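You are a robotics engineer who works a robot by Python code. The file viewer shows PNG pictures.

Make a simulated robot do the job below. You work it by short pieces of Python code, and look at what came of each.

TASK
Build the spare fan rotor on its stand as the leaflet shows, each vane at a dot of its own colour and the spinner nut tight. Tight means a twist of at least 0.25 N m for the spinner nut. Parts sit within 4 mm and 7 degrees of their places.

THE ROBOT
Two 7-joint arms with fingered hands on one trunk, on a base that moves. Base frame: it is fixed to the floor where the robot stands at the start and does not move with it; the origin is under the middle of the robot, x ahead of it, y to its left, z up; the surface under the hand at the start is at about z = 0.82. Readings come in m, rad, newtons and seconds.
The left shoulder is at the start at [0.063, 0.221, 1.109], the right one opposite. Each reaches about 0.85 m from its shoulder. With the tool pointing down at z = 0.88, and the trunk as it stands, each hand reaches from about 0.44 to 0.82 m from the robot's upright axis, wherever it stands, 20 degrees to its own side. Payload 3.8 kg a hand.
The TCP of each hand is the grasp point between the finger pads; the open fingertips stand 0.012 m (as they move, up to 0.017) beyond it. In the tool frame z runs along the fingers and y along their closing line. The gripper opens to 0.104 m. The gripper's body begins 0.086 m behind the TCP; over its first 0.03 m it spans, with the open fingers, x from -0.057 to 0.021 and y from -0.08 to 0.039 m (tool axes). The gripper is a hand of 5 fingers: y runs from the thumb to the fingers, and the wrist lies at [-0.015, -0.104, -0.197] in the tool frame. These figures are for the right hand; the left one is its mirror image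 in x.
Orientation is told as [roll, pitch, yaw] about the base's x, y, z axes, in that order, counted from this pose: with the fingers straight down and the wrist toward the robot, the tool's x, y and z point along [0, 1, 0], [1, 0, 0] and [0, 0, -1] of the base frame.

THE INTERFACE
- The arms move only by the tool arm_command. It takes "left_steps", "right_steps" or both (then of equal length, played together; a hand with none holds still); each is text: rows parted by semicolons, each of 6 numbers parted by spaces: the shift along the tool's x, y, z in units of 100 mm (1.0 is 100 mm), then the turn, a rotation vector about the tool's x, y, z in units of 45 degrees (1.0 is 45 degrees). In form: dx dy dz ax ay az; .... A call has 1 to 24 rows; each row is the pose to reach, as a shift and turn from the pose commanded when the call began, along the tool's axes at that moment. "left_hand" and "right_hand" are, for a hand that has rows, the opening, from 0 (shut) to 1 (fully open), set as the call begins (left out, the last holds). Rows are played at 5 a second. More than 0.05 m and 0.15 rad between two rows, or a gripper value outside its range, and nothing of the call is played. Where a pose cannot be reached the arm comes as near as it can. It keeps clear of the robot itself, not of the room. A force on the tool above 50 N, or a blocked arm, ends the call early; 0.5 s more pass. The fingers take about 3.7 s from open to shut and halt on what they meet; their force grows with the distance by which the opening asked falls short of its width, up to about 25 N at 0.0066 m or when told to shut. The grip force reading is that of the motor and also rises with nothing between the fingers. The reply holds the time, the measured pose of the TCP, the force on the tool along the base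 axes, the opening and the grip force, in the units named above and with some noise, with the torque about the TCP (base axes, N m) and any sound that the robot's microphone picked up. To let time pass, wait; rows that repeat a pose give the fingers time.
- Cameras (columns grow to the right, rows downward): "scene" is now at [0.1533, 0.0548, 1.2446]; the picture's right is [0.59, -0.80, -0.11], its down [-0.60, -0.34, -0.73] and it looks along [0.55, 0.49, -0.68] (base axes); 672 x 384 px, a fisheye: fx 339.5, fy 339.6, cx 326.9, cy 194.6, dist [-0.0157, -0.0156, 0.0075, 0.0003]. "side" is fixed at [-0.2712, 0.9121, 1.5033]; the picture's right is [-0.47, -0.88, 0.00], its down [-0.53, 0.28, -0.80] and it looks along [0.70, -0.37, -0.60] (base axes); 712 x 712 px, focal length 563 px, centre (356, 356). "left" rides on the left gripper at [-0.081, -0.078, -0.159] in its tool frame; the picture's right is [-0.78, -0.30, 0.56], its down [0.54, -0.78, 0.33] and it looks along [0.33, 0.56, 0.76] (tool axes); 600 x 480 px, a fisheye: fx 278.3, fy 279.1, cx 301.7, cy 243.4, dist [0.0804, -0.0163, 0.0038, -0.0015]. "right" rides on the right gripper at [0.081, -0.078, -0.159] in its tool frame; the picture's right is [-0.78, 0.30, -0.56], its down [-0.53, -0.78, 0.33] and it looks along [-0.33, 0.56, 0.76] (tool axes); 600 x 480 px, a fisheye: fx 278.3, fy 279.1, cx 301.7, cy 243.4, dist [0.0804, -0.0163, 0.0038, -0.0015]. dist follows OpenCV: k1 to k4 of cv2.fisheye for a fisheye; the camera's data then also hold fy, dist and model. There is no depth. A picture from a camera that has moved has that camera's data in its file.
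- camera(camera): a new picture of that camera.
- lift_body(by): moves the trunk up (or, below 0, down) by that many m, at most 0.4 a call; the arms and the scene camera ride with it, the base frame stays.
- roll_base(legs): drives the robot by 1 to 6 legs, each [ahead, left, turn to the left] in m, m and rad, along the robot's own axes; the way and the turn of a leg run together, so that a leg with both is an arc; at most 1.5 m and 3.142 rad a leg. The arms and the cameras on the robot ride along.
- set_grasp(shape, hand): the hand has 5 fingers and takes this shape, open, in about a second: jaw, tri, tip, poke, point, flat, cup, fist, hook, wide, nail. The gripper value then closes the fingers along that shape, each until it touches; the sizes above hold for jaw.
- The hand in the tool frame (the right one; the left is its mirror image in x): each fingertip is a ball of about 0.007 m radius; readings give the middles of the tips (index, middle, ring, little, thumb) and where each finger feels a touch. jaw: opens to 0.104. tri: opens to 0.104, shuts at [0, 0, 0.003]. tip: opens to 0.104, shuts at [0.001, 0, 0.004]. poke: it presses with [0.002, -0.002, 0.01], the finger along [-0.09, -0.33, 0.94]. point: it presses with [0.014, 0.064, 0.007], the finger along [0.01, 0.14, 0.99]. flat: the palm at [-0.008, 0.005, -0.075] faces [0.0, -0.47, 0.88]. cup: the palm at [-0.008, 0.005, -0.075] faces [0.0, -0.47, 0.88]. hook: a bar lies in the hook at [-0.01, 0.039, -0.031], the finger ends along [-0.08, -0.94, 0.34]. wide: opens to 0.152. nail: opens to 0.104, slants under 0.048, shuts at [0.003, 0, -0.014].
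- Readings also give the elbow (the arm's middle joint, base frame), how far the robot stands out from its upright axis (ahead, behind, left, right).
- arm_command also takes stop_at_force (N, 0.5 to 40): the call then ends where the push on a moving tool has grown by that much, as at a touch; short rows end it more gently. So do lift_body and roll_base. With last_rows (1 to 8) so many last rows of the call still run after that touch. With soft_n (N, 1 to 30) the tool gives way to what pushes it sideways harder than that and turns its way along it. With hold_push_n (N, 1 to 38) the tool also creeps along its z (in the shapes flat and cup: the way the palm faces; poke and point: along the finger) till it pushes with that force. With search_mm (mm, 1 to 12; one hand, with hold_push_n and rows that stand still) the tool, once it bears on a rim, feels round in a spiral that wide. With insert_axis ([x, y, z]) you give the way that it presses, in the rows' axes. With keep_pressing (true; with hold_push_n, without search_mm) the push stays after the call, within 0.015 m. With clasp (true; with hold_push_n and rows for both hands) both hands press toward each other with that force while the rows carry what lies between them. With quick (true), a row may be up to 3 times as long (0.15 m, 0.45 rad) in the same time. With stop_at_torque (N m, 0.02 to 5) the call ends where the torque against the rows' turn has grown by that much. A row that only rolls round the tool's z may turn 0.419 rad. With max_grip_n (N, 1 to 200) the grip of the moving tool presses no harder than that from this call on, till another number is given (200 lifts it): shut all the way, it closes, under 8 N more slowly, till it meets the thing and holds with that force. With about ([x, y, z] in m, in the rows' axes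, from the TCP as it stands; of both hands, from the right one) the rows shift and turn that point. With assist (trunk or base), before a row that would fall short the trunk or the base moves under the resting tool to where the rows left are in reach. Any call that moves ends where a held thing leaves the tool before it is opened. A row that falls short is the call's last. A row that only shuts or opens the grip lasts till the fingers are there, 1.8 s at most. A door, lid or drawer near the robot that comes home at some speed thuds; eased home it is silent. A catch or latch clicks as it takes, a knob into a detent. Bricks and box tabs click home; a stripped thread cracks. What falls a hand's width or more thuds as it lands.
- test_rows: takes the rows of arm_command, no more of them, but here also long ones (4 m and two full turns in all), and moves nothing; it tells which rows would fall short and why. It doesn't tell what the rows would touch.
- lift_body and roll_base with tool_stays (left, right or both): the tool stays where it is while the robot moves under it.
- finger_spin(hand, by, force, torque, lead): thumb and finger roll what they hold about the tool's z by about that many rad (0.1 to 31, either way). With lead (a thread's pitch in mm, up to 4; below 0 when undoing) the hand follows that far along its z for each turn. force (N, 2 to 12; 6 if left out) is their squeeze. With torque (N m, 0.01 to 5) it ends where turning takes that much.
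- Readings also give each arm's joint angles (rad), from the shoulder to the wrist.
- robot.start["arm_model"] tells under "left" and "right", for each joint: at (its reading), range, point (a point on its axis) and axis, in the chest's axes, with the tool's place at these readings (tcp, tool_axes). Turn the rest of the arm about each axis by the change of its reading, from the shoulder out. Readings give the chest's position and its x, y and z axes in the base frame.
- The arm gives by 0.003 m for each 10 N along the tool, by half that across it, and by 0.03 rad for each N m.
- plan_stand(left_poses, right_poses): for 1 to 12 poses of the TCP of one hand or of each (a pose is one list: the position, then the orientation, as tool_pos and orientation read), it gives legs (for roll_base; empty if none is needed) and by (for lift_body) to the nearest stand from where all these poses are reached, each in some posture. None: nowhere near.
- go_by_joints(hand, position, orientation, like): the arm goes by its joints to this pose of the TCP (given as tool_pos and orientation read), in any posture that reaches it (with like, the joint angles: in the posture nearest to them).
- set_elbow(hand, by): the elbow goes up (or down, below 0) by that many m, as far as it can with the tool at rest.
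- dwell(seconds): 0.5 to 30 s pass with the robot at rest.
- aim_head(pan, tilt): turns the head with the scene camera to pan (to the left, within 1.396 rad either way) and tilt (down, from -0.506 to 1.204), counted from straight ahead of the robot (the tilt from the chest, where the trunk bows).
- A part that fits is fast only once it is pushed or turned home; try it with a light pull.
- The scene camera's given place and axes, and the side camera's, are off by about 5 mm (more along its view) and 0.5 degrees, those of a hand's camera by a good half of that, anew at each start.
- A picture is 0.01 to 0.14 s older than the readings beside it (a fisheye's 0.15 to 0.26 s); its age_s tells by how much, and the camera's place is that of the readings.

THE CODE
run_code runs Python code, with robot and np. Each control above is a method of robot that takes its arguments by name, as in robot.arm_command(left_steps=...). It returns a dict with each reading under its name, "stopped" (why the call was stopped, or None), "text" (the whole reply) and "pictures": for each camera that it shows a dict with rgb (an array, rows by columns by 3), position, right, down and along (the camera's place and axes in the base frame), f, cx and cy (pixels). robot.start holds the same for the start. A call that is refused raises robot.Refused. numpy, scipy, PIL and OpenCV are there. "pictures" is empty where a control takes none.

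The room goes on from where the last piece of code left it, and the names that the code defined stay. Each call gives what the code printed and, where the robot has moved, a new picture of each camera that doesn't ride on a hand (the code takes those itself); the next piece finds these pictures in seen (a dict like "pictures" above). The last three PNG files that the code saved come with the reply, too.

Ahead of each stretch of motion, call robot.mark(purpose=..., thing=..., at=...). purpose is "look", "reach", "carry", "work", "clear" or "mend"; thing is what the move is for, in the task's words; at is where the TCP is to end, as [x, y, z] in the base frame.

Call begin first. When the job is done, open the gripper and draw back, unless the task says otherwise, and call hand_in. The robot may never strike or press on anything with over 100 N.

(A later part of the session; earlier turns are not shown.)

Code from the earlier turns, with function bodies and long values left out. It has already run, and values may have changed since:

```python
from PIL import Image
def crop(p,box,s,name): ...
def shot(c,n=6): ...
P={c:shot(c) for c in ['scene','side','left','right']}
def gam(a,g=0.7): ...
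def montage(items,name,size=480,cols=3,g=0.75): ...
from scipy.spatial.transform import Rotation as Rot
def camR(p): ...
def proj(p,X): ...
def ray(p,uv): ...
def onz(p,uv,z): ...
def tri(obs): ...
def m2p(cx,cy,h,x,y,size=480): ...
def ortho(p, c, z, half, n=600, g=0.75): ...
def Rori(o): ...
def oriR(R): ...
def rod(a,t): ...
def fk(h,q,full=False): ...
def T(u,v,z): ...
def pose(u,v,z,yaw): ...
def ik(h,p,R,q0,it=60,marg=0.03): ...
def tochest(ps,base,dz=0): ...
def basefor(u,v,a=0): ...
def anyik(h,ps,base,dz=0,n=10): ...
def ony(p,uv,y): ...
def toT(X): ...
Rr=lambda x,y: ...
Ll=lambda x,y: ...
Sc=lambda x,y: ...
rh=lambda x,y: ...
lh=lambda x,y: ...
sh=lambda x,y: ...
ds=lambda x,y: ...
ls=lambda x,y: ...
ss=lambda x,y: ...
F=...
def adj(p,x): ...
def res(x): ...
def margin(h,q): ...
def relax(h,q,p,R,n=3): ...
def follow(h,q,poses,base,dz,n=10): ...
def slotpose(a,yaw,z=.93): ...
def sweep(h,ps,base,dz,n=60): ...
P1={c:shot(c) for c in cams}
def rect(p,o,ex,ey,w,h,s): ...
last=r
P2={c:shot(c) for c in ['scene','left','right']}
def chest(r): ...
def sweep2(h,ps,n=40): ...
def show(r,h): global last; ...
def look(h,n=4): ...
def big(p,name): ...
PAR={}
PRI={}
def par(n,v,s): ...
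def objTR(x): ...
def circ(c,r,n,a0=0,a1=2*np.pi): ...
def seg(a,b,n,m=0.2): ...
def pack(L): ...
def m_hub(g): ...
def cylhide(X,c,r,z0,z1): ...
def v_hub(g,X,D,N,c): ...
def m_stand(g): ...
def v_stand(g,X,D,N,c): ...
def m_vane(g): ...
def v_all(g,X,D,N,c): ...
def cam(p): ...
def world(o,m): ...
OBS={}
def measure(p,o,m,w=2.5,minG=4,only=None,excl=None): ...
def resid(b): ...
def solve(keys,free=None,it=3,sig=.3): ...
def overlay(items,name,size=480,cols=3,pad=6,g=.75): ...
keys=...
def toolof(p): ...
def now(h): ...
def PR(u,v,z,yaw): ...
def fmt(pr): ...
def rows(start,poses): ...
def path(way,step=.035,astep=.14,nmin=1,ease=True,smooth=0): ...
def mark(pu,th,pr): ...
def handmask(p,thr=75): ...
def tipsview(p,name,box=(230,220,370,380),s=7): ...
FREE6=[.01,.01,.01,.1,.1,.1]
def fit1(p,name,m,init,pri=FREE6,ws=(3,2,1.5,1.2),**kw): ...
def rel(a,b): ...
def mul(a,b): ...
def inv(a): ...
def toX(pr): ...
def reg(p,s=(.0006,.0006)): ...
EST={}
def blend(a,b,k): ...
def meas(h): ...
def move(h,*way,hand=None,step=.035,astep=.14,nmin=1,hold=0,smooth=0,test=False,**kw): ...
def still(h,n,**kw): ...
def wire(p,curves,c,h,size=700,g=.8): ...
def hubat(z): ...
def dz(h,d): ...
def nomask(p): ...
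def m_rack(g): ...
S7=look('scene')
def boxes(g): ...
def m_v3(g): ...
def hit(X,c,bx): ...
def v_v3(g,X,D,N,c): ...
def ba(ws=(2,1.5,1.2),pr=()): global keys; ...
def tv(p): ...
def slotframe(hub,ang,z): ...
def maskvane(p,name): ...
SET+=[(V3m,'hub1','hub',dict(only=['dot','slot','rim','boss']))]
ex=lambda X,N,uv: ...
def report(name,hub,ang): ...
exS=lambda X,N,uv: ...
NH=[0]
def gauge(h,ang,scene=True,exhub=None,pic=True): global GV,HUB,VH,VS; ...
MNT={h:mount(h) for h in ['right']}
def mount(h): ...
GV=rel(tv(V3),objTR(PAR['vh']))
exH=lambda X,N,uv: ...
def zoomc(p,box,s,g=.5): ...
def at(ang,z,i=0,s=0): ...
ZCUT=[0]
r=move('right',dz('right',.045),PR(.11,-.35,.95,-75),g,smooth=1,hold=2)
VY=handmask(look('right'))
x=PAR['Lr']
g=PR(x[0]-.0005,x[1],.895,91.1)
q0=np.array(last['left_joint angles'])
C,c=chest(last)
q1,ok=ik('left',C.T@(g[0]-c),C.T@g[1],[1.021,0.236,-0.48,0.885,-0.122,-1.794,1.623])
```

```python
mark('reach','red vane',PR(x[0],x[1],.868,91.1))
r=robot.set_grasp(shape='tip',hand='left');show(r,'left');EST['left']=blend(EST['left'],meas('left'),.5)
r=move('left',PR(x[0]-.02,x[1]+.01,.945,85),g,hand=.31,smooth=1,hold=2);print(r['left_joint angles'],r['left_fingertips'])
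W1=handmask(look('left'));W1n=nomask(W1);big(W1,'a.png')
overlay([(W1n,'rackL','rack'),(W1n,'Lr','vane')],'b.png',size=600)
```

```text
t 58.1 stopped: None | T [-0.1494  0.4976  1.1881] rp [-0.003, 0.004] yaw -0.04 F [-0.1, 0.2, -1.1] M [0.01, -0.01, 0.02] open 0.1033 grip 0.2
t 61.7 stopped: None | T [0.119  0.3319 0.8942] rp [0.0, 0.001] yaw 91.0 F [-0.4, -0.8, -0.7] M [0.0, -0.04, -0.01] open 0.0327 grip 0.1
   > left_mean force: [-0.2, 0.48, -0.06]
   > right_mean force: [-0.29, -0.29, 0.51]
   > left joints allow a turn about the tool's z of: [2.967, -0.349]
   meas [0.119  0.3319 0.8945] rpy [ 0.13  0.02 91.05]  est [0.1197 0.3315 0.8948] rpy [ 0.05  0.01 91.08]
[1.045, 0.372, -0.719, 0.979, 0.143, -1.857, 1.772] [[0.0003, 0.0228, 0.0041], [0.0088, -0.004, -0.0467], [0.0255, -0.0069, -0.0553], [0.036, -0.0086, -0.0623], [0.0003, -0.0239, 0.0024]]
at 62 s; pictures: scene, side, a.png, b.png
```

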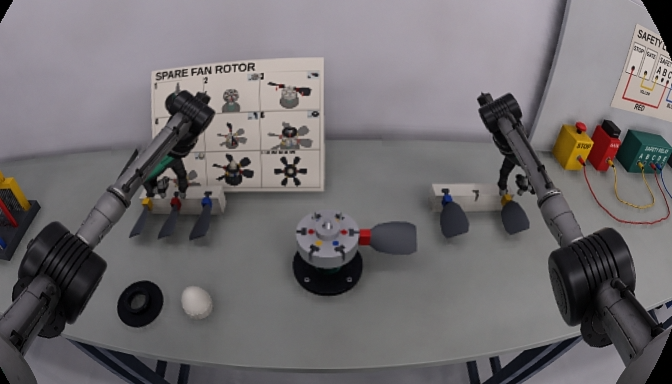

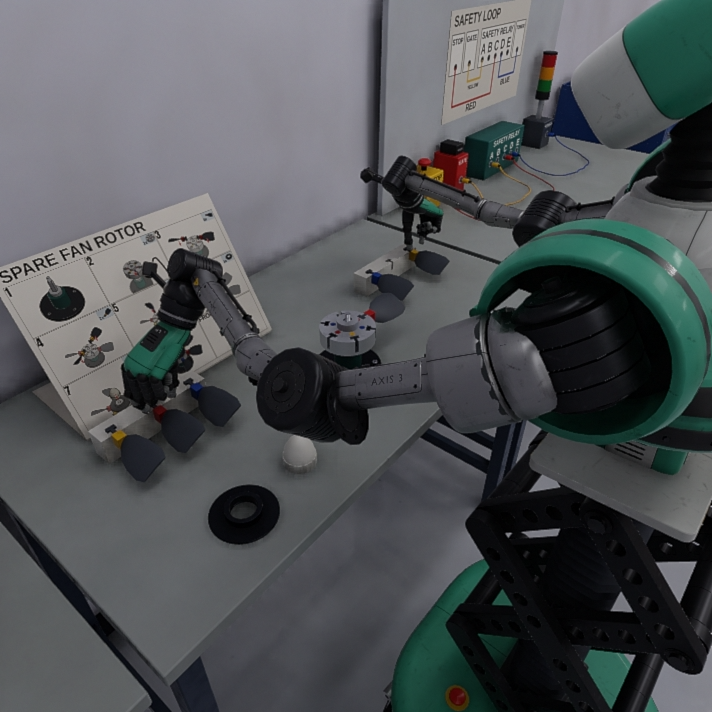

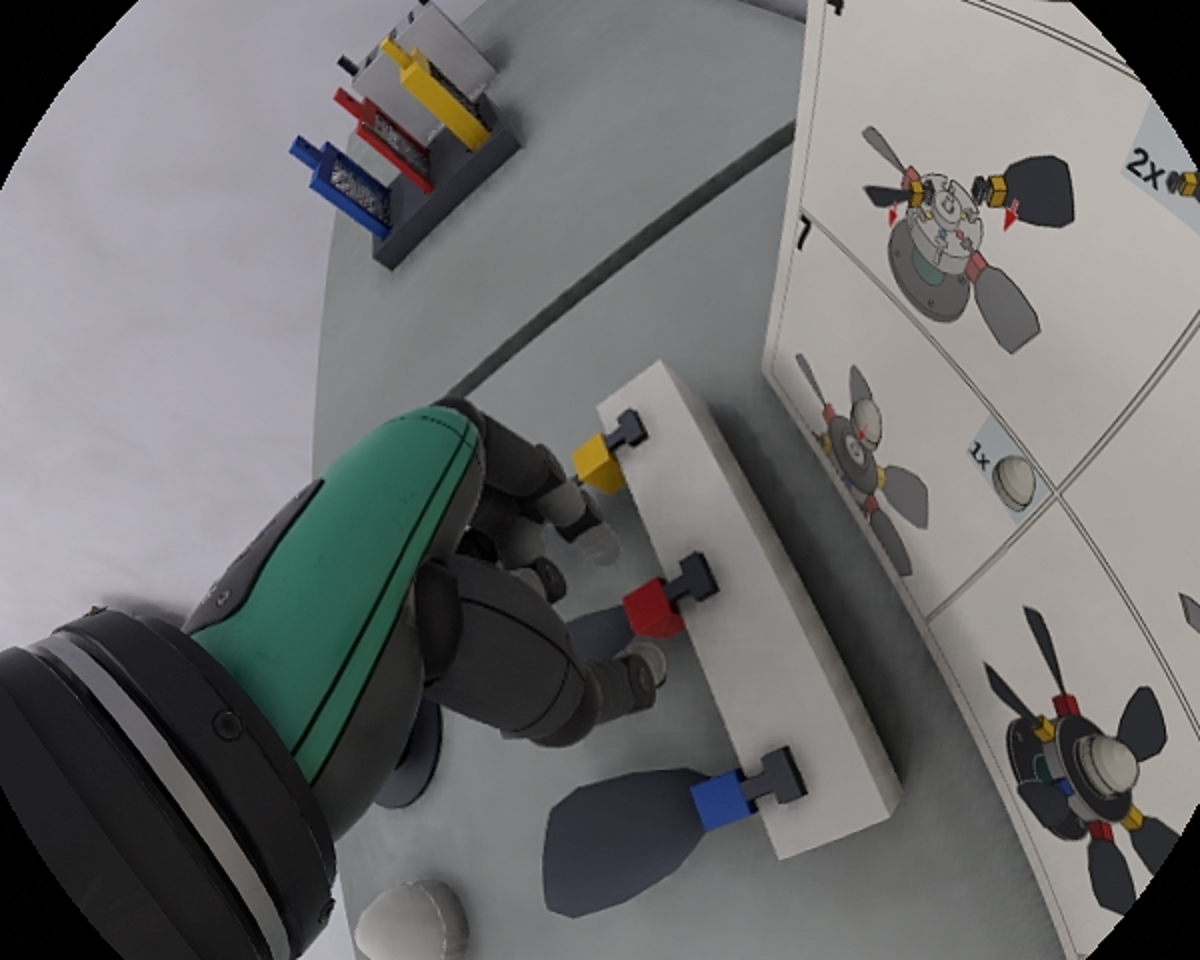

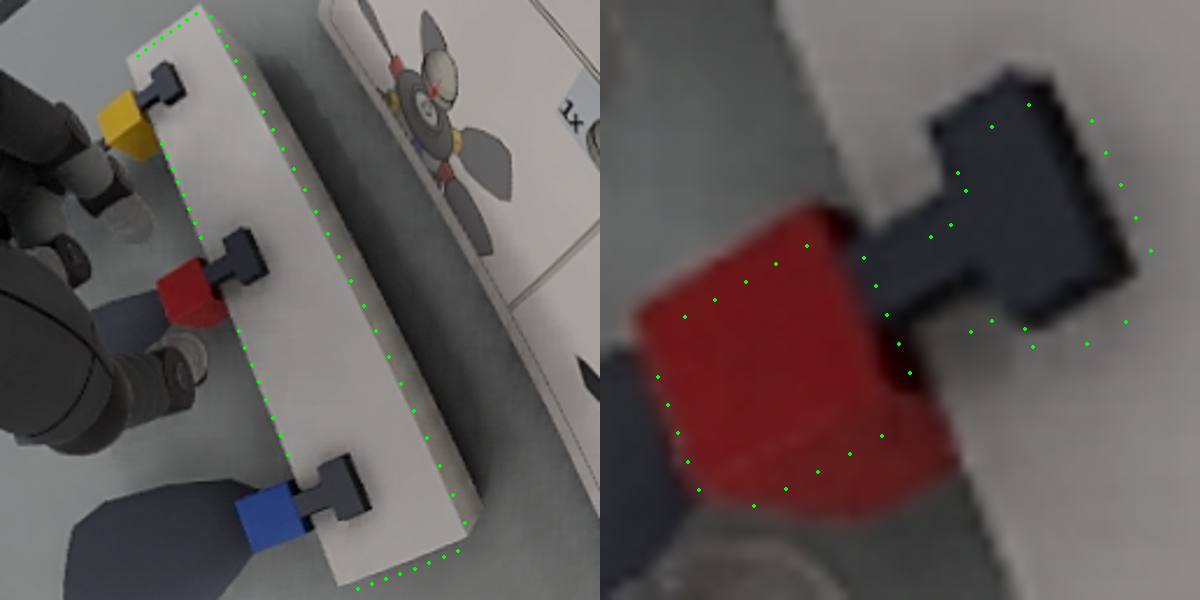

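```python
def seed(p,o,m,ws=(5,3,2),**kw):
    vid=p['id'];keep=PRI[vid][1].copy();PRI[vid][1][:3]=.005
    for w in ws: k=measure(p,o,m,w=w,**kw);solve([k],free=[vid])
    k=measure(p,o,m,w=1.5,**kw);PRI[vid][1][:]=keep;return k
k=seed(W1n,'rackL','rack');print(PAR[W1['id']])
VYn=nomask(VY);k2=seed(VYn,'rackR','rack',ws=(3,2));print(PAR[VY['id']])
solve(keys+[k,k2],it=5)
SET+=[(W1n,'rackL','rack'),(VYn,'rackR','rack'),(VYn,'Ry3','v3',dict(only=['ctop','Tt']))]
SET=[s for s in SET if not(s[2]=='vane')]
for n in ['Lb','Lr','Ly']:
    x=PAR[n].copy();x[4]=-.02;par(n+'3',x,[.01,.01,.01,.01,.02,.1]);SET.append((W1n,n+'3','v3',dict(only=['ctop','Tt'])))
    for p in (P['side'],P1['left'],P2['left'],P2['right'],S7): SET.append((p,n+'3','v3',dict(only=['ctop'])))
ba(ws=(2.5,2,1.5,1.2),pr=['rackL','Lb3','Lr3','Ly3','Ry3','cam_left','cam_right',W1['id'],VY['id'],'g_v3','hub1'])
print(mount('left')[0],fmt(tv(W1)),fmt(EST['left']))
overlay([(W1n,n+'3','v3') for n in ['Lb','Lr','Ly']],'b.png');tipsview(W1,'a.png',box=(270,240,370,360),s=8)
```

```text
[ 0.0015  0.0015 -0.0016 -0.0001  0.0001  0.0002]
[ 0.0007 -0.0009 -0.001  -0.0001  0.0001  0.0001]
rackL [ 0.1491  0.3327  0.8705  0.     -0.      0.0215] [0.0004 0.0004 0.0014 0.0001 0.0001 0.0011]
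Lb3 [ 0.1212  0.2568  0.8735  0.0012 -0.0617  0.022 ] [0.0004 0.0004 0.0014 0.0093 0.0121 0.0057]
Lr3 [ 0.1194  0.3321  0.8734  0.0012 -0.0375  0.021 ] [0.0004 0.0004 0.0014 0.0092 0.0117 0.0097]
Ly3 [ 0.1179  0.4071  0.8736  0.0012 -0.0557  0.0137] [0.0005 0.0004 0.0014 0.0086 0.0114 0.0125]
Ry3 [ 0.1344 -0.4038  0.8742  0.0013 -0.0287  0.0169] [0.0004 0.0004 0.0014 0.0085 0.0107 0.0091]
cam_left [-0.0012 -0.0038  0.0002 -0.0027  0.0005 -0.0075] [0.0009 0.0007 0.0011 0.0011 0.001  0.0007]
cam_right [-0.     -0.0031  0.0011 -0.0015  0.0027 -0.0042] [0.0008 0.0006 0.0011 0.0008 0.0008 0.0007]
view32 [ 0.0004  0.0004 -0.0002 -0.0002  0.0001  0.0001] [0.0005 0.0005 0.0005 0.0006 0.0006 0.0006]
view33 [ 0.0005 -0.0004  0.0001  0.      0.0001  0.    ] [0.0004 0.0004 0.0005 0.0006 0.0006 0.0006]
g_v3 [0.009  0.0079 0.026  0.019  0.0265 0.0084 0.0031 0.0225] [0.     0.     0.002  0.0001 0.001  0.0001 0.0001 0.003 ]
hub1 [ 0.0001 -0.001   0.921   0.0001 -0.      1.5704] [0.0005 0.0004 0.0014 0.0005 0.0005 0.0012]
[-0.0802 -0.0789 -0.159 ] [0.1191 0.3313 0.8945] rpy [ 0.11  0.04 91.04] [0.1197 0.3315 0.8948] rpy [ 0.05  0.01 91.08]
at 62 s; pictures: b.png, a.png
```

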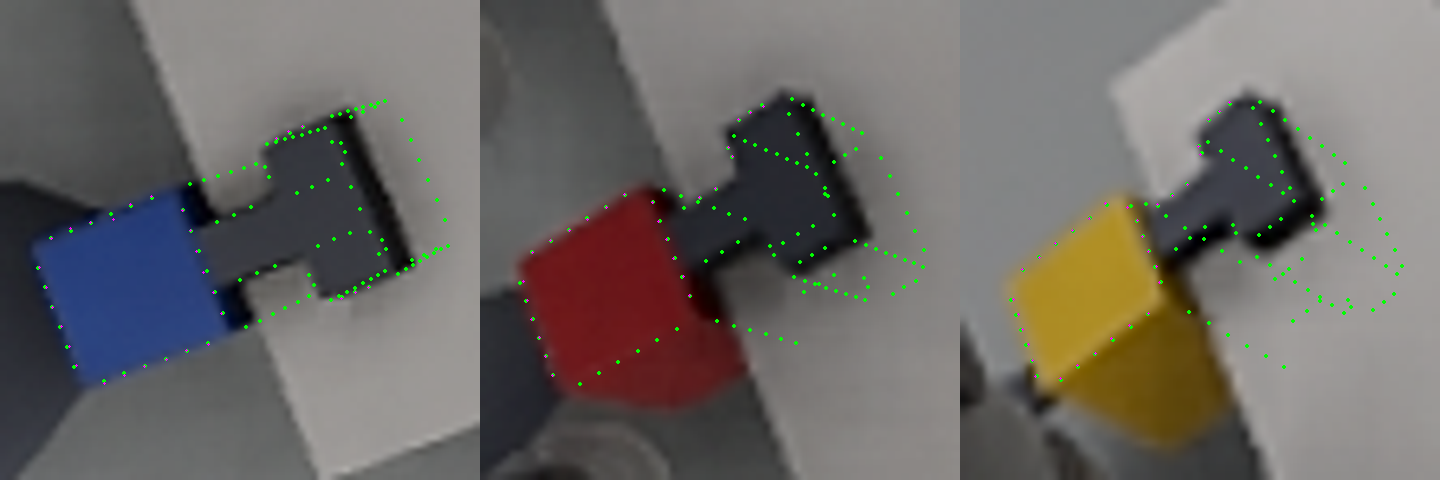

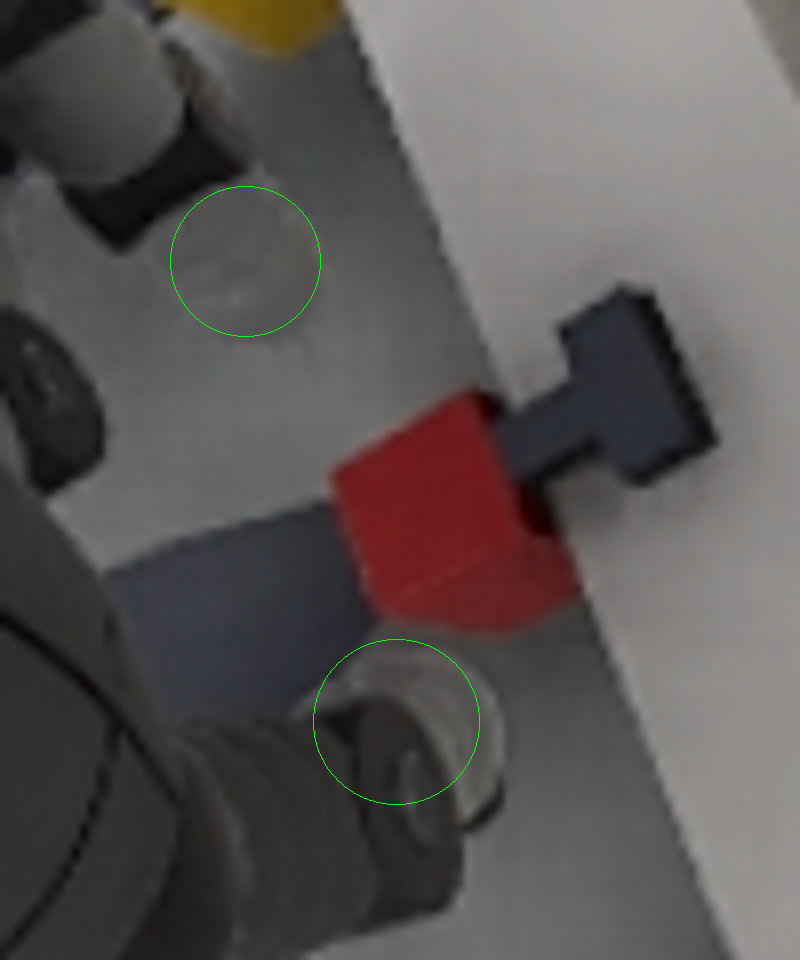

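```python
s=reg(look('scene',8));d=reg(look('side',8))
for q in (s,d):
    for w in (2,1.2): solve([measure(q,'rackL','rack',w=w),measure(q,'rackR','rack',w=w)]+[measure(q,n,'v3',w=w,only=['ctop']) for n in ['Lb3','Rb3','Ly3']],free=[q['id']])
out=[]
for h,pp in [('left',W1),('right',VY)]:
    t,R=tv(pp);tp=t+np.array([[0,.0243,.0035],[0,-.0243,.003]])@R.T;row=[]
    for q,hh in [(s,24),(d,24),(pp,45)]:
        Rq=camR(q);cv=[c_+circ([0,0,0],.007,20)[0]@Rq.T for c_ in tp];row.append(wire(q,cv,t,hh,500,.55))
    out.append(np.hstack(row))
Image.fromarray(np.vstack(out)).save('a.png')
```

```text
at 62 s; pictures: a.png
```

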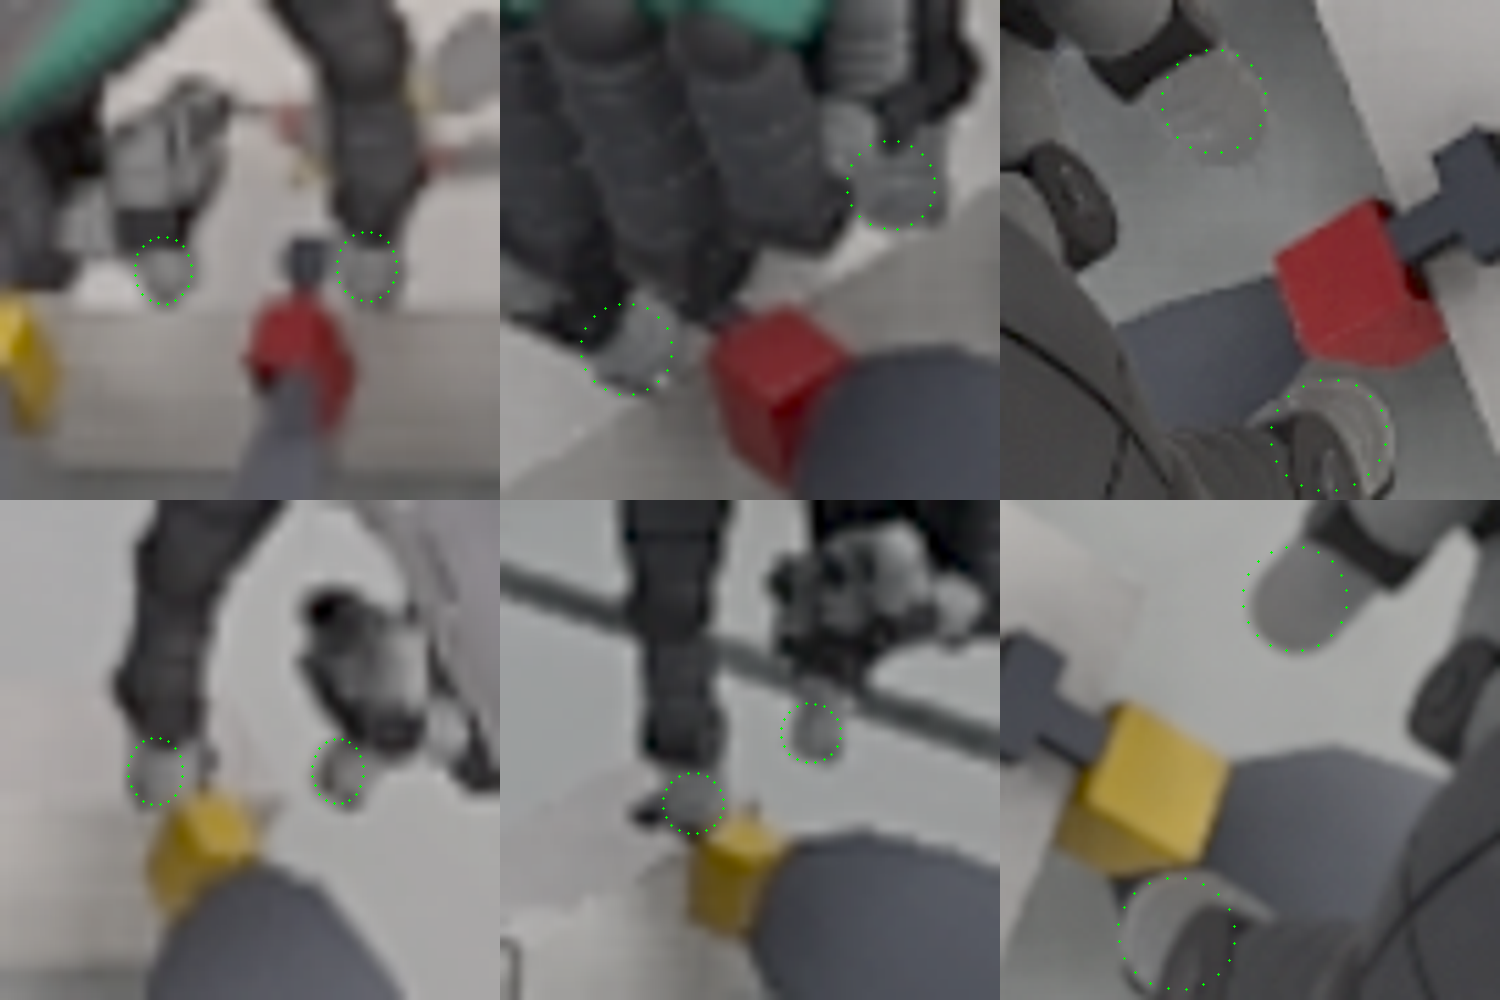

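```python
MNT['left']=mount('left')
for i,v in [(4,.0268),(7,.0219)]: PAR['g_v3'][i]=PRI['g_v3'][0][i]=v
HUB='hub1'
def pick(h,p,name,dv=0):
    global GV
    EST[h]=blend(tv(p),EST[h],.2);x=PAR[name].copy();g=PR(x[0]-.0005,x[1]+dv,x[2]-.0055,1.15+(90 if h=='left' else -90));mark('reach',COL[name[1]],g)
    r=move(h,g,step=.012,stop_at_force=6)
    assert not r['stopped']
    r=still(h,1,hand=0)
    x[3:]=[0,-.035,.02];GV=rel(EST[h],objTR(x));print(GV[0])
COL={'r':'red vane','y':'yellow vane','b':'blue vane'}
def carry(h,name,ang,test=False):
    hov=at(ang,.033);mark('carry',COL[name[1]],at(ang,0))
    r=move(h,dz(h,.028),step=.006,stop_at_force=6);assert not r['stopped']
    mid=blend(EST[h],hov,.4);mid[0][2]=.96;mid2=blend(EST[h],hov,.9);mid2[0][2]=.96
    st=EST[h];t=robot.test_rows(**{h+'_steps':rows(st,path([st,mid,mid2,hov],smooth=2))})['text']
    if not t.startswith('every row'): return print(t)
    r=move(h,mid,mid2,hov,smooth=2,hold=2);print(r[h+'_joint angles']);return True
pick('left',W1,'Lr3',.0005)
exH=lambda X,N,uv:((N=='Tb')&((X[:,0]<.0195)|(X[:,1]>-.001)|(ZCUT[0]<.015)))|((N=='Tv')&(X[:,2]<-ZCUT[0]))
if carry('left','Lr3',90): ZCUT=[.016];gauge('left',90)
```

```text
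t 63.3 stopped: None | T [0.1186 0.3333 0.8668] rp [0.0, 0.001] yaw 91.0 F [0.7, -0.6, 0.9] M [0.01, 0.02, -0.01] open 0.0327 grip 0.0
   > left joints allow a turn about the tool's z of: [2.793, -0.349]
   meas [0.1189 0.3334 0.8671] rpy [-0.03  0.03 91.03]  est [0.1189 0.3329 0.8676] rpy [-0.01  0.01 91.11]
t 65.0 stopped: None | T [0.1185 0.3329 0.867 ] rp [0.0, 0.001] yaw 91.0 F [-0.4, -0.2, 0.5] M [0.02, -0.03, 0.03] open 0.0109 grip 24.8
   > left_mean force: [0.17, -0.25, 0.27]
   > left_touch: [[-0.0018, 0.0091, 0.0044], -, -, -, [0.0, -0.0074, 0.0026]]
   > right_mean force: [0.02, 0.02, 0.16]
   > left joints allow a turn about the tool's z of: [2.793, -0.349]
   meas [0.1187 0.3331 0.8673] rpy [-0.04  0.04 91.04]  est [0.1189 0.333  0.8675] rpy [-0.02  0.02 91.08]
[-0.0005 -0.0009 -0.0059]
t 66.6 stopped: None | T [0.12   0.3313 0.895 ] rp [-0.002, 0.001] yaw 91.0 F [-0.5, 0.1, 0.4] M [0.0, -0.02, -0.03] open 0.0106 grip 24.9
   > left_touch: [[-0.001, 0.009, 0.0038], -, -, -, [-0.0005, -0.0066, 0.0035]]
   > left joints allow a turn about the tool's z of: [2.967, -0.349]
   meas [0.1201 0.3324 0.8959] rpy [ 0.04  0.08 91.03]  est [0.1193 0.3328 0.8956] rpy [-0.    0.04 91.06]
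t 69.7 stopped: None | T [0.0009 0.0621 0.9484] rp [0.033, 0.0] yaw 0.07 F [0.9, 0.7, -0.2] M [-0.05, 0.02, -0.02] open 0.0106 grip 25.6
   > left_mean force: [0.38, -0.4, -0.54]
   > left_touch: [[-0.0011, 0.009, 0.004], -, -, -, [-0.0012, -0.0075, 0.0025]]
   > right_mean force: [0.08, 0.23, 0.2]
   > left joints allow a turn about the tool's z of: [3.84, -1.92]
   meas [0.0013 0.0617 0.9483] rpy [1.96 0.08 0.23]  est [0.0011 0.0618 0.9482] rpy [1.98 0.04 0.02]
[0.89, 0.529, -0.983, 1.983, 0.415, -1.644, 1.019]
hub [ 0.0001 -0.0009  0.921 ] 89.55 view [ 0.0004 -0.0008 -0.0006]
root foot vs slot (in, side, up) mm [ 2.62  0.85 11.62] deg [-0.59 -1.03  0.46]
in-hand change [ 0.6   0.6  -0.39] [-0.54 -0.99 -0.29]
at 70 s; pictures: scene, side, b.png
```

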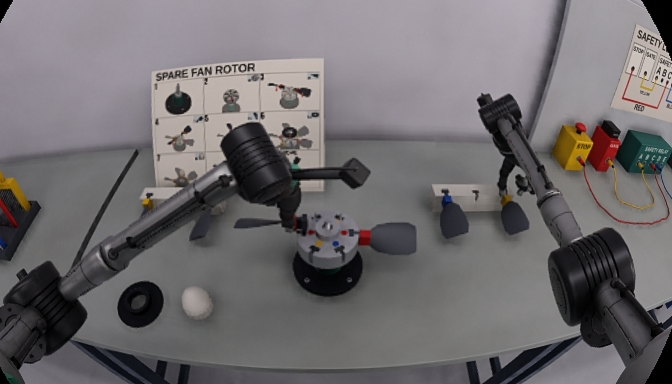

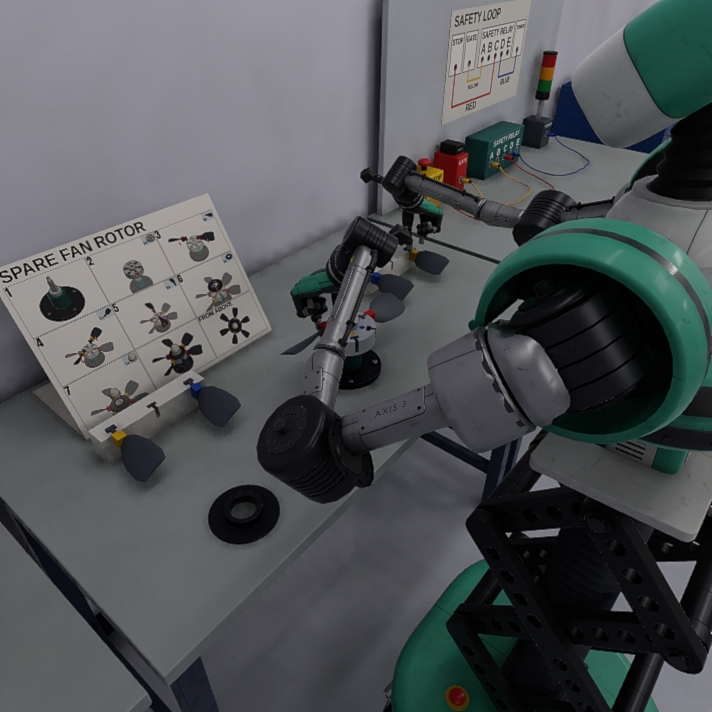

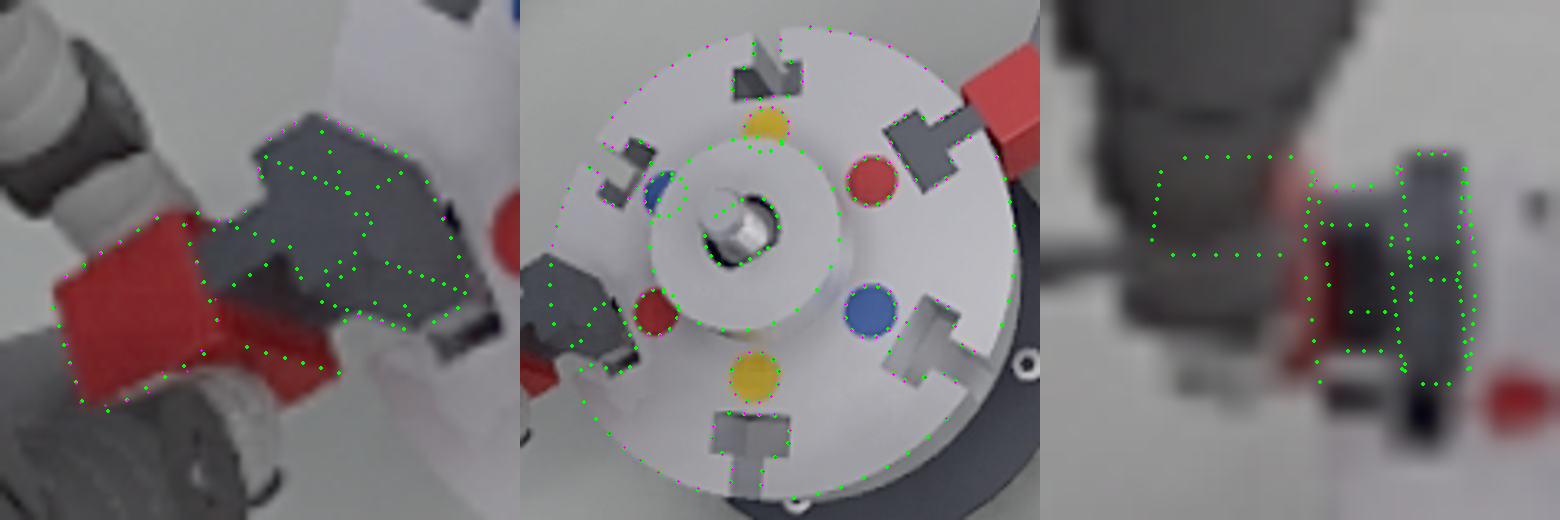

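```python
def regauge(h,ang,exhub=None):
    global HUB
    p=handmask(look(h));reg(p);PRI[p['id']][1][:3]=.001;NH[0]+=1;hb='hubv%d'%NH[0]
    par('tmp',toX(mul(toolof(p),GV)),FREE6);pm=maskvane(p,'tmp')
    # prior of the view: the tracked tool position
    PRI[p['id']][0][:3]=camR(p).T@(EST[h][0]-toolof(p)[0]);PRI[p['id']][1][:3]=.0005;PAR[p['id']][:]=PRI[p['id']][0]
    par(hb,PAR[HUB],[.00005,.00005,.00005,.0001,.0001,.003])
    for w in (3,2,1.2): solve([measure(pm,hb,'hub',w=w,only=['dot','slot','rim'] if w<2.5 else ['dot'],excl=exhub)],free=[p['id'],hb],it=2)
    HUB=hb;EST[h]=tv(p);par('tmp',toX(mul(EST[h],GV)),1);report('tmp',HUB,ang);return p
def footfix(h,ang,z):
    # shift only: bring the root's foot over the slot at height z of the vane's top
    g=PAR['g_v3'];c=np.array([(g[3]+g[4])/2,0,-g[7]]);s=slotframe(HUB,ang,z);v=mul(EST[h],GV)
    return EST[h][0]+(s[0]+s[1]@c)-(v[0]+v[1]@c),EST[h][1]
def insert(h,ang,name):
    r=move(h,at(ang,.0255),nmin=3,hold=2);regauge(h,ang)
    mark('work',COL[name[1]],at(ang,0))
    st=EST[h];ps=[footfix(h,ang,z) for z in [.025,.024,.023,.022,.021,.020,.0185,.017,.015,.012,.009,.006,.004,.002,.001,0,-.001,-.002,-.003,-.004]]
    r=robot.arm_command(**{h+'_steps':rows(st,ps)},stop_at_force=3.5);show(r,h);EST[h]=meas(h);return regauge(h,ang)
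p=insert('left',90,'Lr');overlay([(p,'tmp','v3')],'b.png',size=600,pad=12,g=.55)
```

```text
t 70.8 stopped: None | T [0.0015 0.0635 0.94  ] rp [0.052, -0.007] yaw -0.5 F [0.1, -0.4, -0.7] M [-0.02, 0.0, 0.0] open 0.0106 grip 25.3
   > left_mean force: [0.06, 0.12, -0.6]
   > left_touch: [[-0.0003, 0.009, 0.0037], -, -, -, [-0.001, -0.0064, 0.0025]]
   > right_mean force: [-0.11, 0.23, -0.02]
   > left joints allow a turn about the tool's z of: [3.84, -1.92]
   meas [0.001  0.0638 0.941 ] rpy [ 3.01 -0.43 -0.39]  est [0.0009 0.063  0.941 ] rpy [ 2.99 -0.49 -0.28]
root foot vs slot (in, side, up) mm [-0.11  0.8   4.02] deg [-0.08  0.02 -0.06]
t 75.2 stopped: stopped in row 19 (left hand): the force on the tool changed by as much as was asked; the commanded pose now lies on the row's line, as far along as the tool got | T [-0.0008  0.0634  0.9129] rp [0.051, -0.009] yaw -0.56 F [-0.1, 0.8, 0.3] M [-0.02, -0.01, 0.0] open 0.0105 grip 25.1
   > left_touch: [[-0.0002, 0.0082, 0.0046], -, -, -, [-0.0015, -0.007, 0.003]]
   > left joints allow a turn about the tool's z of: [3.84, -0.698]
   > stopped in row 19 (left hand): the force on the tool changed by as much as was asked; the commanded pose now lies on the row's line, as far along as the tool got
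root foot vs slot (in, side, up) mm [ -0.1   -0.19 -22.92] deg [-0.09 -0.2  -0.35]
at 75 s; pictures: scene, side, b.png
```

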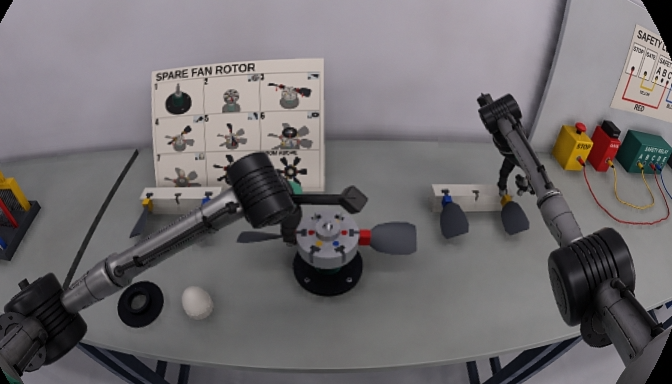

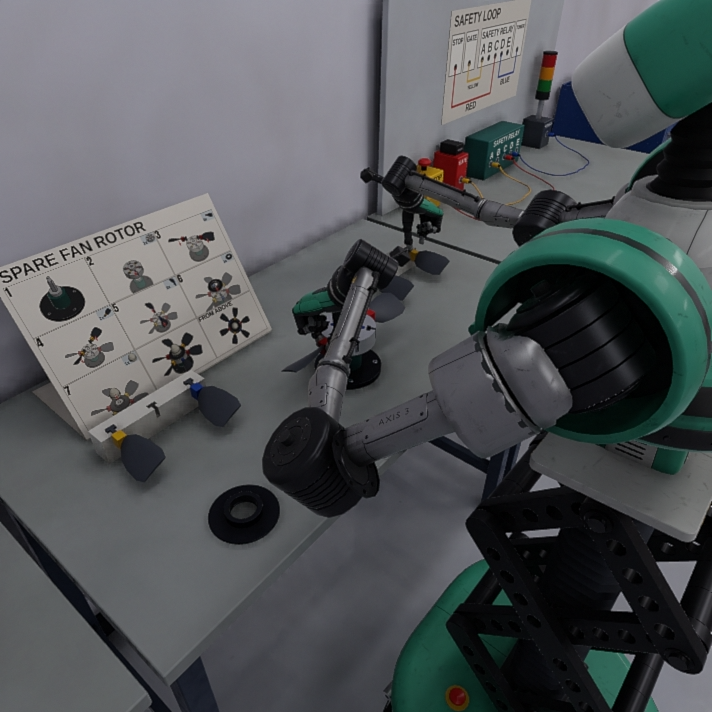

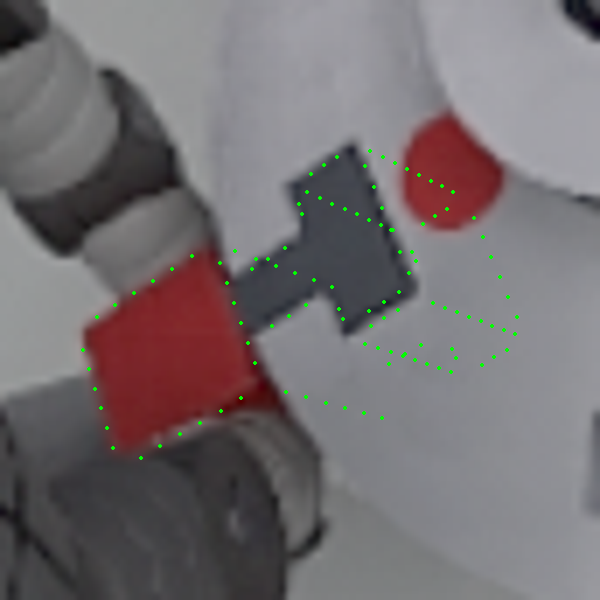

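```python
def release(h,name):
    mark('clear',COL[name[1]],dz(h,.045));still(h,1,hand=.31)
def goto_vane(h,name):
    x=PAR[name];g=PR(x[0]-.0005,x[1],.893,1.15+(90 if h=='left' else -90));mark('reach',COL[name[1]],g)
    up=dz(h,.045);mid=blend(up,g,.85);mid[0][2]=.945
    t=robot.test_rows(**{h+'_steps':rows(EST[h],path([EST[h],up,mid,g],smooth=1)[:24])})['text'];assert t.startswith('every row'),t
    r=move(h,up,mid,g,smooth=1,hold=2);print(r[h+'_joint angles'])
def rackview(h):
    p=handmask(look(h));pn=nomask(p);o='rackL' if h=='left' else 'rackR'
    seed(pn,o,'rack',ws=(3,2));solve([measure(pn,o,'rack',w=1.2)],free=[p['id']]);print(fmt(tv(p)),PAR[p['id']]);return p
release('left','Lr');goto_vane('left','Ly3');p=rackview('left')
pick('left',p,'Ly3')
if carry('left','Ly3',150): ZCUT=[.016];gauge('left',150,scene=False)
```

```text
t 76.7 stopped: None | T [-0.0012  0.0632  0.913 ] rp [0.053, -0.009] yaw -0.56 F [0.5, -0.4, 0.4] M [-0.03, -0.02, -0.01] open 0.0328 grip 0.2
   > left_mean force: [-0.26, 0.23, 0.82]
   > right_mean force: [0.07, -0.42, -0.08]
   > left joints allow a turn about the tool's z of: [3.84, -0.698]
   meas [-0.0006  0.0626  0.9138] rpy [ 2.93 -0.33 -0.4 ]  est [0.0002 0.0627 0.9142] rpy [ 2.83 -0.4  -0.35]
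t 80.2 stopped: None | T [0.1178 0.4076 0.8954] rp [0.0, -0.008] yaw 91.12 F [-1.5, -0.1, -0.3] M [0.04, 0.03, 0.02] open 0.0328 grip 0.0
   > left_mean force: [0.44, 0.32, -0.19]
   > right_mean force: [-0.38, -0.38, -0.18]
   > left joints allow a turn about the tool's z of: [2.618, -0.349]
   meas [0.118  0.4079 0.8958] rpy [ 0.01 -0.33 91.14]  est [0.1176 0.4074 0.894 ] rpy [ 0.   -0.12 91.15]
[1.047, 0.48, -0.686, 0.93, 0.162, -1.758, 1.677]
[0.1185 0.4085 0.8967] rpy [ 0.01 -0.34 91.17] [-0.0001 -0.0006 -0.0002 -0.0001 -0.0003 -0.0005]
t 82.4 stopped: None | T [0.117  0.4072 0.8672] rp [-0.009, 0.0] yaw 91.12 F [-0.1, 0.0, -0.2] M [-0.03, 0.02, 0.0] open 0.0328 grip 0.0
   > left joints allow a turn about the tool's z of: [2.618, -0.349]
   meas [0.1166 0.4071 0.867 ] rpy [-0.52  0.12 91.11]  est [0.1171 0.4071 0.8677] rpy [-0.18  0.04 91.14]
t 84.1 stopped: None | T [0.1182 0.407  0.8671] rp [-0.009, 0.0] yaw 91.17 F [-1.0, 2.4, 0.5] M [0.06, 0.02, 0.0] open 0.0091 grip 25.3
   > left_mean force: [-0.39, 0.77, 0.39]
   > left_touch: [[-0.0009, 0.0077, 0.0038], -, -, -, [0.0023, -0.0081, 0.0021]]
   > right_mean force: [0.08, 0.01, 0.23]
   > left joints allow a turn about the tool's z of: [2.618, -0.349]
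   meas [0.1182 0.4071 0.8674] rpy [-0.47  0.1  91.3 ]  est [0.1175 0.4071 0.8676] rpy [-0.29  0.06 91.19]
[-0.0005  0.     -0.006 ]
t 85.7 stopped: None | T [0.1162 0.4063 0.8944] rp [-0.009, 0.002] yaw 91.17 F [-0.9, 0.5, -0.5] M [-0.02, -0.02, -0.01] open 0.0087 grip 25.0
   > left_touch: [[-0.0007, 0.0082, 0.0042], -, -, -, [0.001, -0.0074, 0.0019]]
   > left joints allow a turn about the tool's z of: [2.618, -0.349]
   meas [0.1164 0.4064 0.8952] rpy [-0.59  0.06 91.25]  est [0.1171 0.4069 0.8955] rpy [-0.39  0.06 91.21]
t 89.1 stopped: None | T [-0.0558  0.0317  0.9468] rp [0.033, 0.008] yaw 59.6 F [0.3, 0.1, -0.1] M [-0.01, -0.01, -0.01] open 0.0087 grip 25.2
   > left_mean force: [0.3, -0.64, -0.58]
   > left_touch: [[-0.0017, 0.0082, 0.0036], -, -, -, [-0.0019, -0.0089, 0.0014]]
   > right_mean force: [-0.23, -0.22, 0.11]
   > left joints allow a turn about the tool's z of: [2.094, -0.698]
   meas [-0.0563  0.0316  0.9476] rpy [ 1.81  0.46 59.77]  est [-0.0549  0.031   0.9478] rpy [ 1.75  0.2  59.82]
[1.756, 0.222, -1.881, 1.752, 1.302, -1.822, 2.543]
hub [ 0.0001 -0.0008  0.921 ] 89.73 view [ 0.0007 -0.0004  0.0001]
root foot vs slot (in, side, up) mm [-1.49  0.87 11.14] deg [ 0.35 -0.27  2.84]
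in-hand change [ 0.29  0.07 -0.13] [ 0.75 -0.37  2.84]
at 89 s; pictures: scene, side, b.png
```

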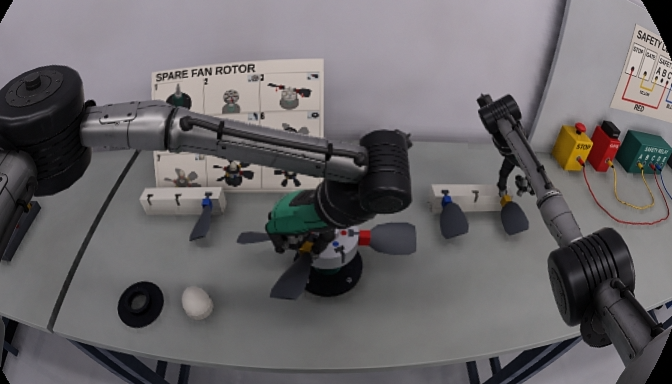

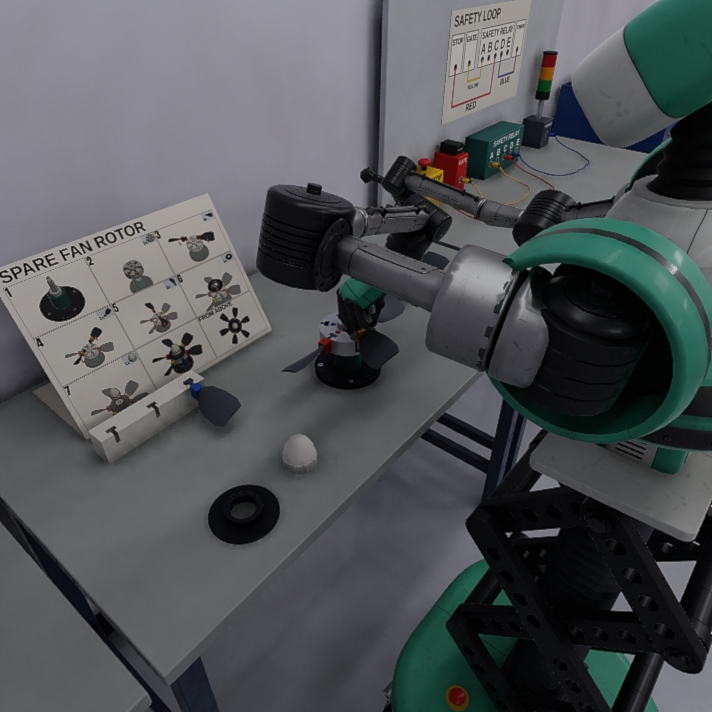

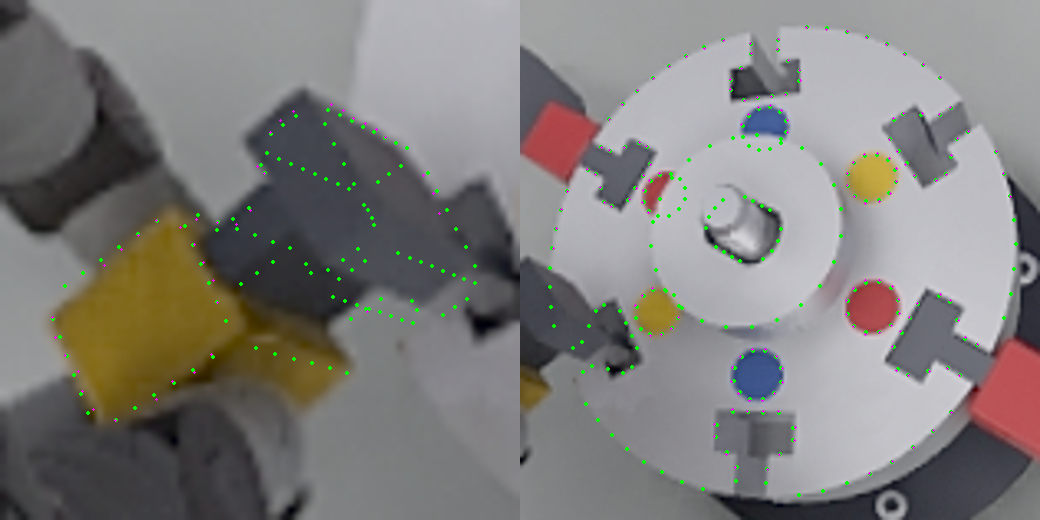

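```python
p,vh=VH;pn=nomask(p);x0=PRI[vh][0].copy();GV0=rel(EST['left'],objTR(x0))
def fitwide(pn,vh,x0,h):
    best=[]
    exx=lambda X,N,uv:exH(X*[1,1 if h=='right' else -1,1],N,uv)
    for dp in (-.3,-.2,-.1,0,.1,.2):
        for dy in (-.15,0,.15):
            par(vh,x0,[.0015,.0015,.001,.1,.3,.2])
            piv=(np.array([0,0,-.009]),np.eye(3));PAR[vh][:]=toX(mul(mul(mul(objTR(x0),piv),(np.zeros(3),Rot.from_rotvec([0,dp,dy]).as_matrix())),inv(piv)))
            PAR[vh][5]=x0[5]+(PAR[vh][5]-x0[5]+np.pi)%(2*np.pi)-np.pi
            for w in (2.5,1.5,1.2):
                k=measure(pn,vh,'v3',w=w,minG=2,excl=exx)
                if k: solve([k],free=[vh],it=2)
            if k: rr=resid(OBS[k]);best.append((np.exp(-(rr/.35)**2/2).sum(),PAR[vh].copy()))
    best.sort(key=lambda b:-b[0])
    for sc,x in best[:4]:
        d=rel(objTR(x0),objTR(x));print(round(sc,1),(d[0]*1e3).round(2),np.degrees(Rot.from_matrix(d[1]).as_rotvec()).round(2))
    PAR[vh][:]=best[0][1];measure(pn,vh,'v3',w=1.2,minG=2,excl=exx)
fitwide(pn,vh,x0,'left');report(vh,HUB,150)
s=reg(look('scene',8));d=reg(look('side',8))
# blade tip corners in the vane's frame, from the rack pictures
tips=[]
for nm,o in [('bUp','Rb3'),('bLo','Rb3'),('yUp','Ry3'),('yLo','Ry3')]:
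    X=tri([(cam(P[c]),uv) for c,uv in F[nm]])[0];t,R=objTR(PAR[o]);tips.append(R.T@(X-t))
tips=np.array(tips);print(tips);BT=(tips[:2]+tips[2:])/2
t,R=objTR(PAR[vh]);cv=[world(vh,'v3')[0],t+np.linspace(BT[0],BT[1],12)@R.T]
Image.fromarray(np.hstack([wire(pn,cv[:1],t+R@[.01,0,-.01],36,520,.6),wire(s,cv,t+R@[-.04,0,-.01],45,520,.6),wire(d,cv,t+R@[-.04,0,-.01],40,520,.6)])).save('a.png')
```

```text
34.3 [ 0.82 -0.62  0.16] [-0.48  1.08 10.73]
34.3 [ 0.81 -0.64  0.17] [-0.4   1.04 10.69]
34.0 [ 0.79 -0.64  0.17] [-0.25  0.99 10.57]
29.9 [ 0.6  -0.6   0.24] [-1.13 -0.34  9.46]
root foot vs slot (in, side, up) mm [-1.86  2.79 10.82] deg [-0.87  1.2  10.72]
[[-0.0906 -0.0205 -0.001 ]
 [-0.0896  0.0198 -0.0207]
 [-0.0892 -0.0208 -0.0037]
 [-0.089   0.021  -0.0228]]
at 89 s; pictures: a.png
```

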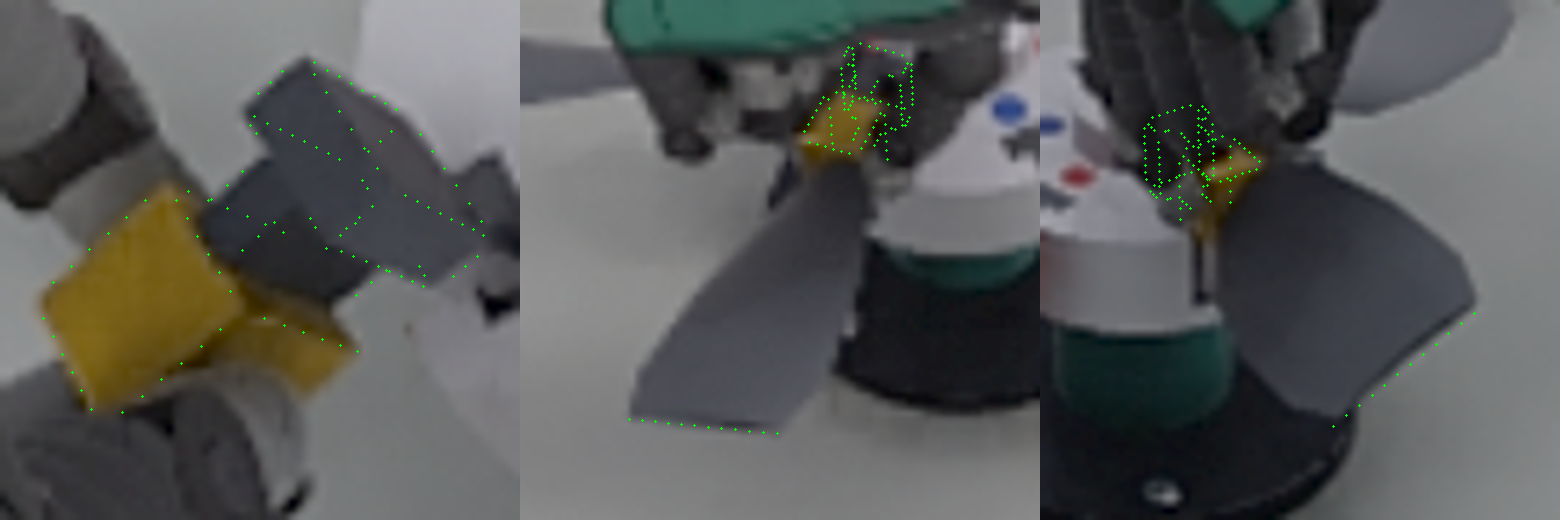

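```python
GV=rel(EST['left'],objTR(PAR[vh]))
def check_inhand(h,p):
    x0=toX(mul(EST[h],GV));par('chk',x0,[.0004]*3+[.015,.015,.05]);pn=nomask(p);ZCUT[0]=.012
    for w in (2.5,1.5,1.2): solve([measure(pn,'chk','v3',w=w,minG=2,excl=lambda X,N,uv:exH(X*[1,1 if h=='right' else -1,1],N,uv))],free=['chk'],it=2)
    d=rel(objTR(x0),objTR(PAR['chk']));print('in-hand',(d[0]*1e3).round(2),np.degrees(Rot.from_matrix(d[1]).as_rotvec()).round(2));return pn
r=move('left',at(150,.0255),nmin=4,hold=2);p=regauge('left',150);pn=check_inhand('left',p);report('chk',HUB,150)
overlay([(pn,'tmp','v3'),(pn,'chk','v3')],'b.png',size=600,pad=12,g=.55)
```

```text
t 90.3 stopped: None | T [-0.0545  0.0328  0.9392] rp [0.014, -0.016] yaw 49.0 F [0.2, 0.1, 0.1] M [-0.01, -0.02, 0.01] open 0.0087 grip 24.7
   > left_mean force: [0.28, -0.2, -0.32]
   > left_touch: [[-0.0017, 0.0081, 0.0041], -, -, -, [-0.0013, -0.008, 0.0018]]
   > right_mean force: [-0.3, 0.15, 0.11]
   > left joints allow a turn about the tool's z of: [1.745, -0.698]
   meas [-0.0541  0.0325  0.94  ] rpy [ 0.65 -0.95 49.15]  est [-0.0541  0.0321  0.9402] rpy [ 0.68 -0.67 49.09]
root foot vs slot (in, side, up) mm [0.65 0.49 3.37] deg [ 0.41 -0.13 -0.13]
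in-hand [-0.23 -0.05  0.08] [-0.11  0.02 -1.15]
root foot vs slot (in, side, up) mm [ 0.4  -0.06  3.44] deg [ 0.31 -0.1  -1.28]
at 90 s; pictures: scene, side, b.png
```

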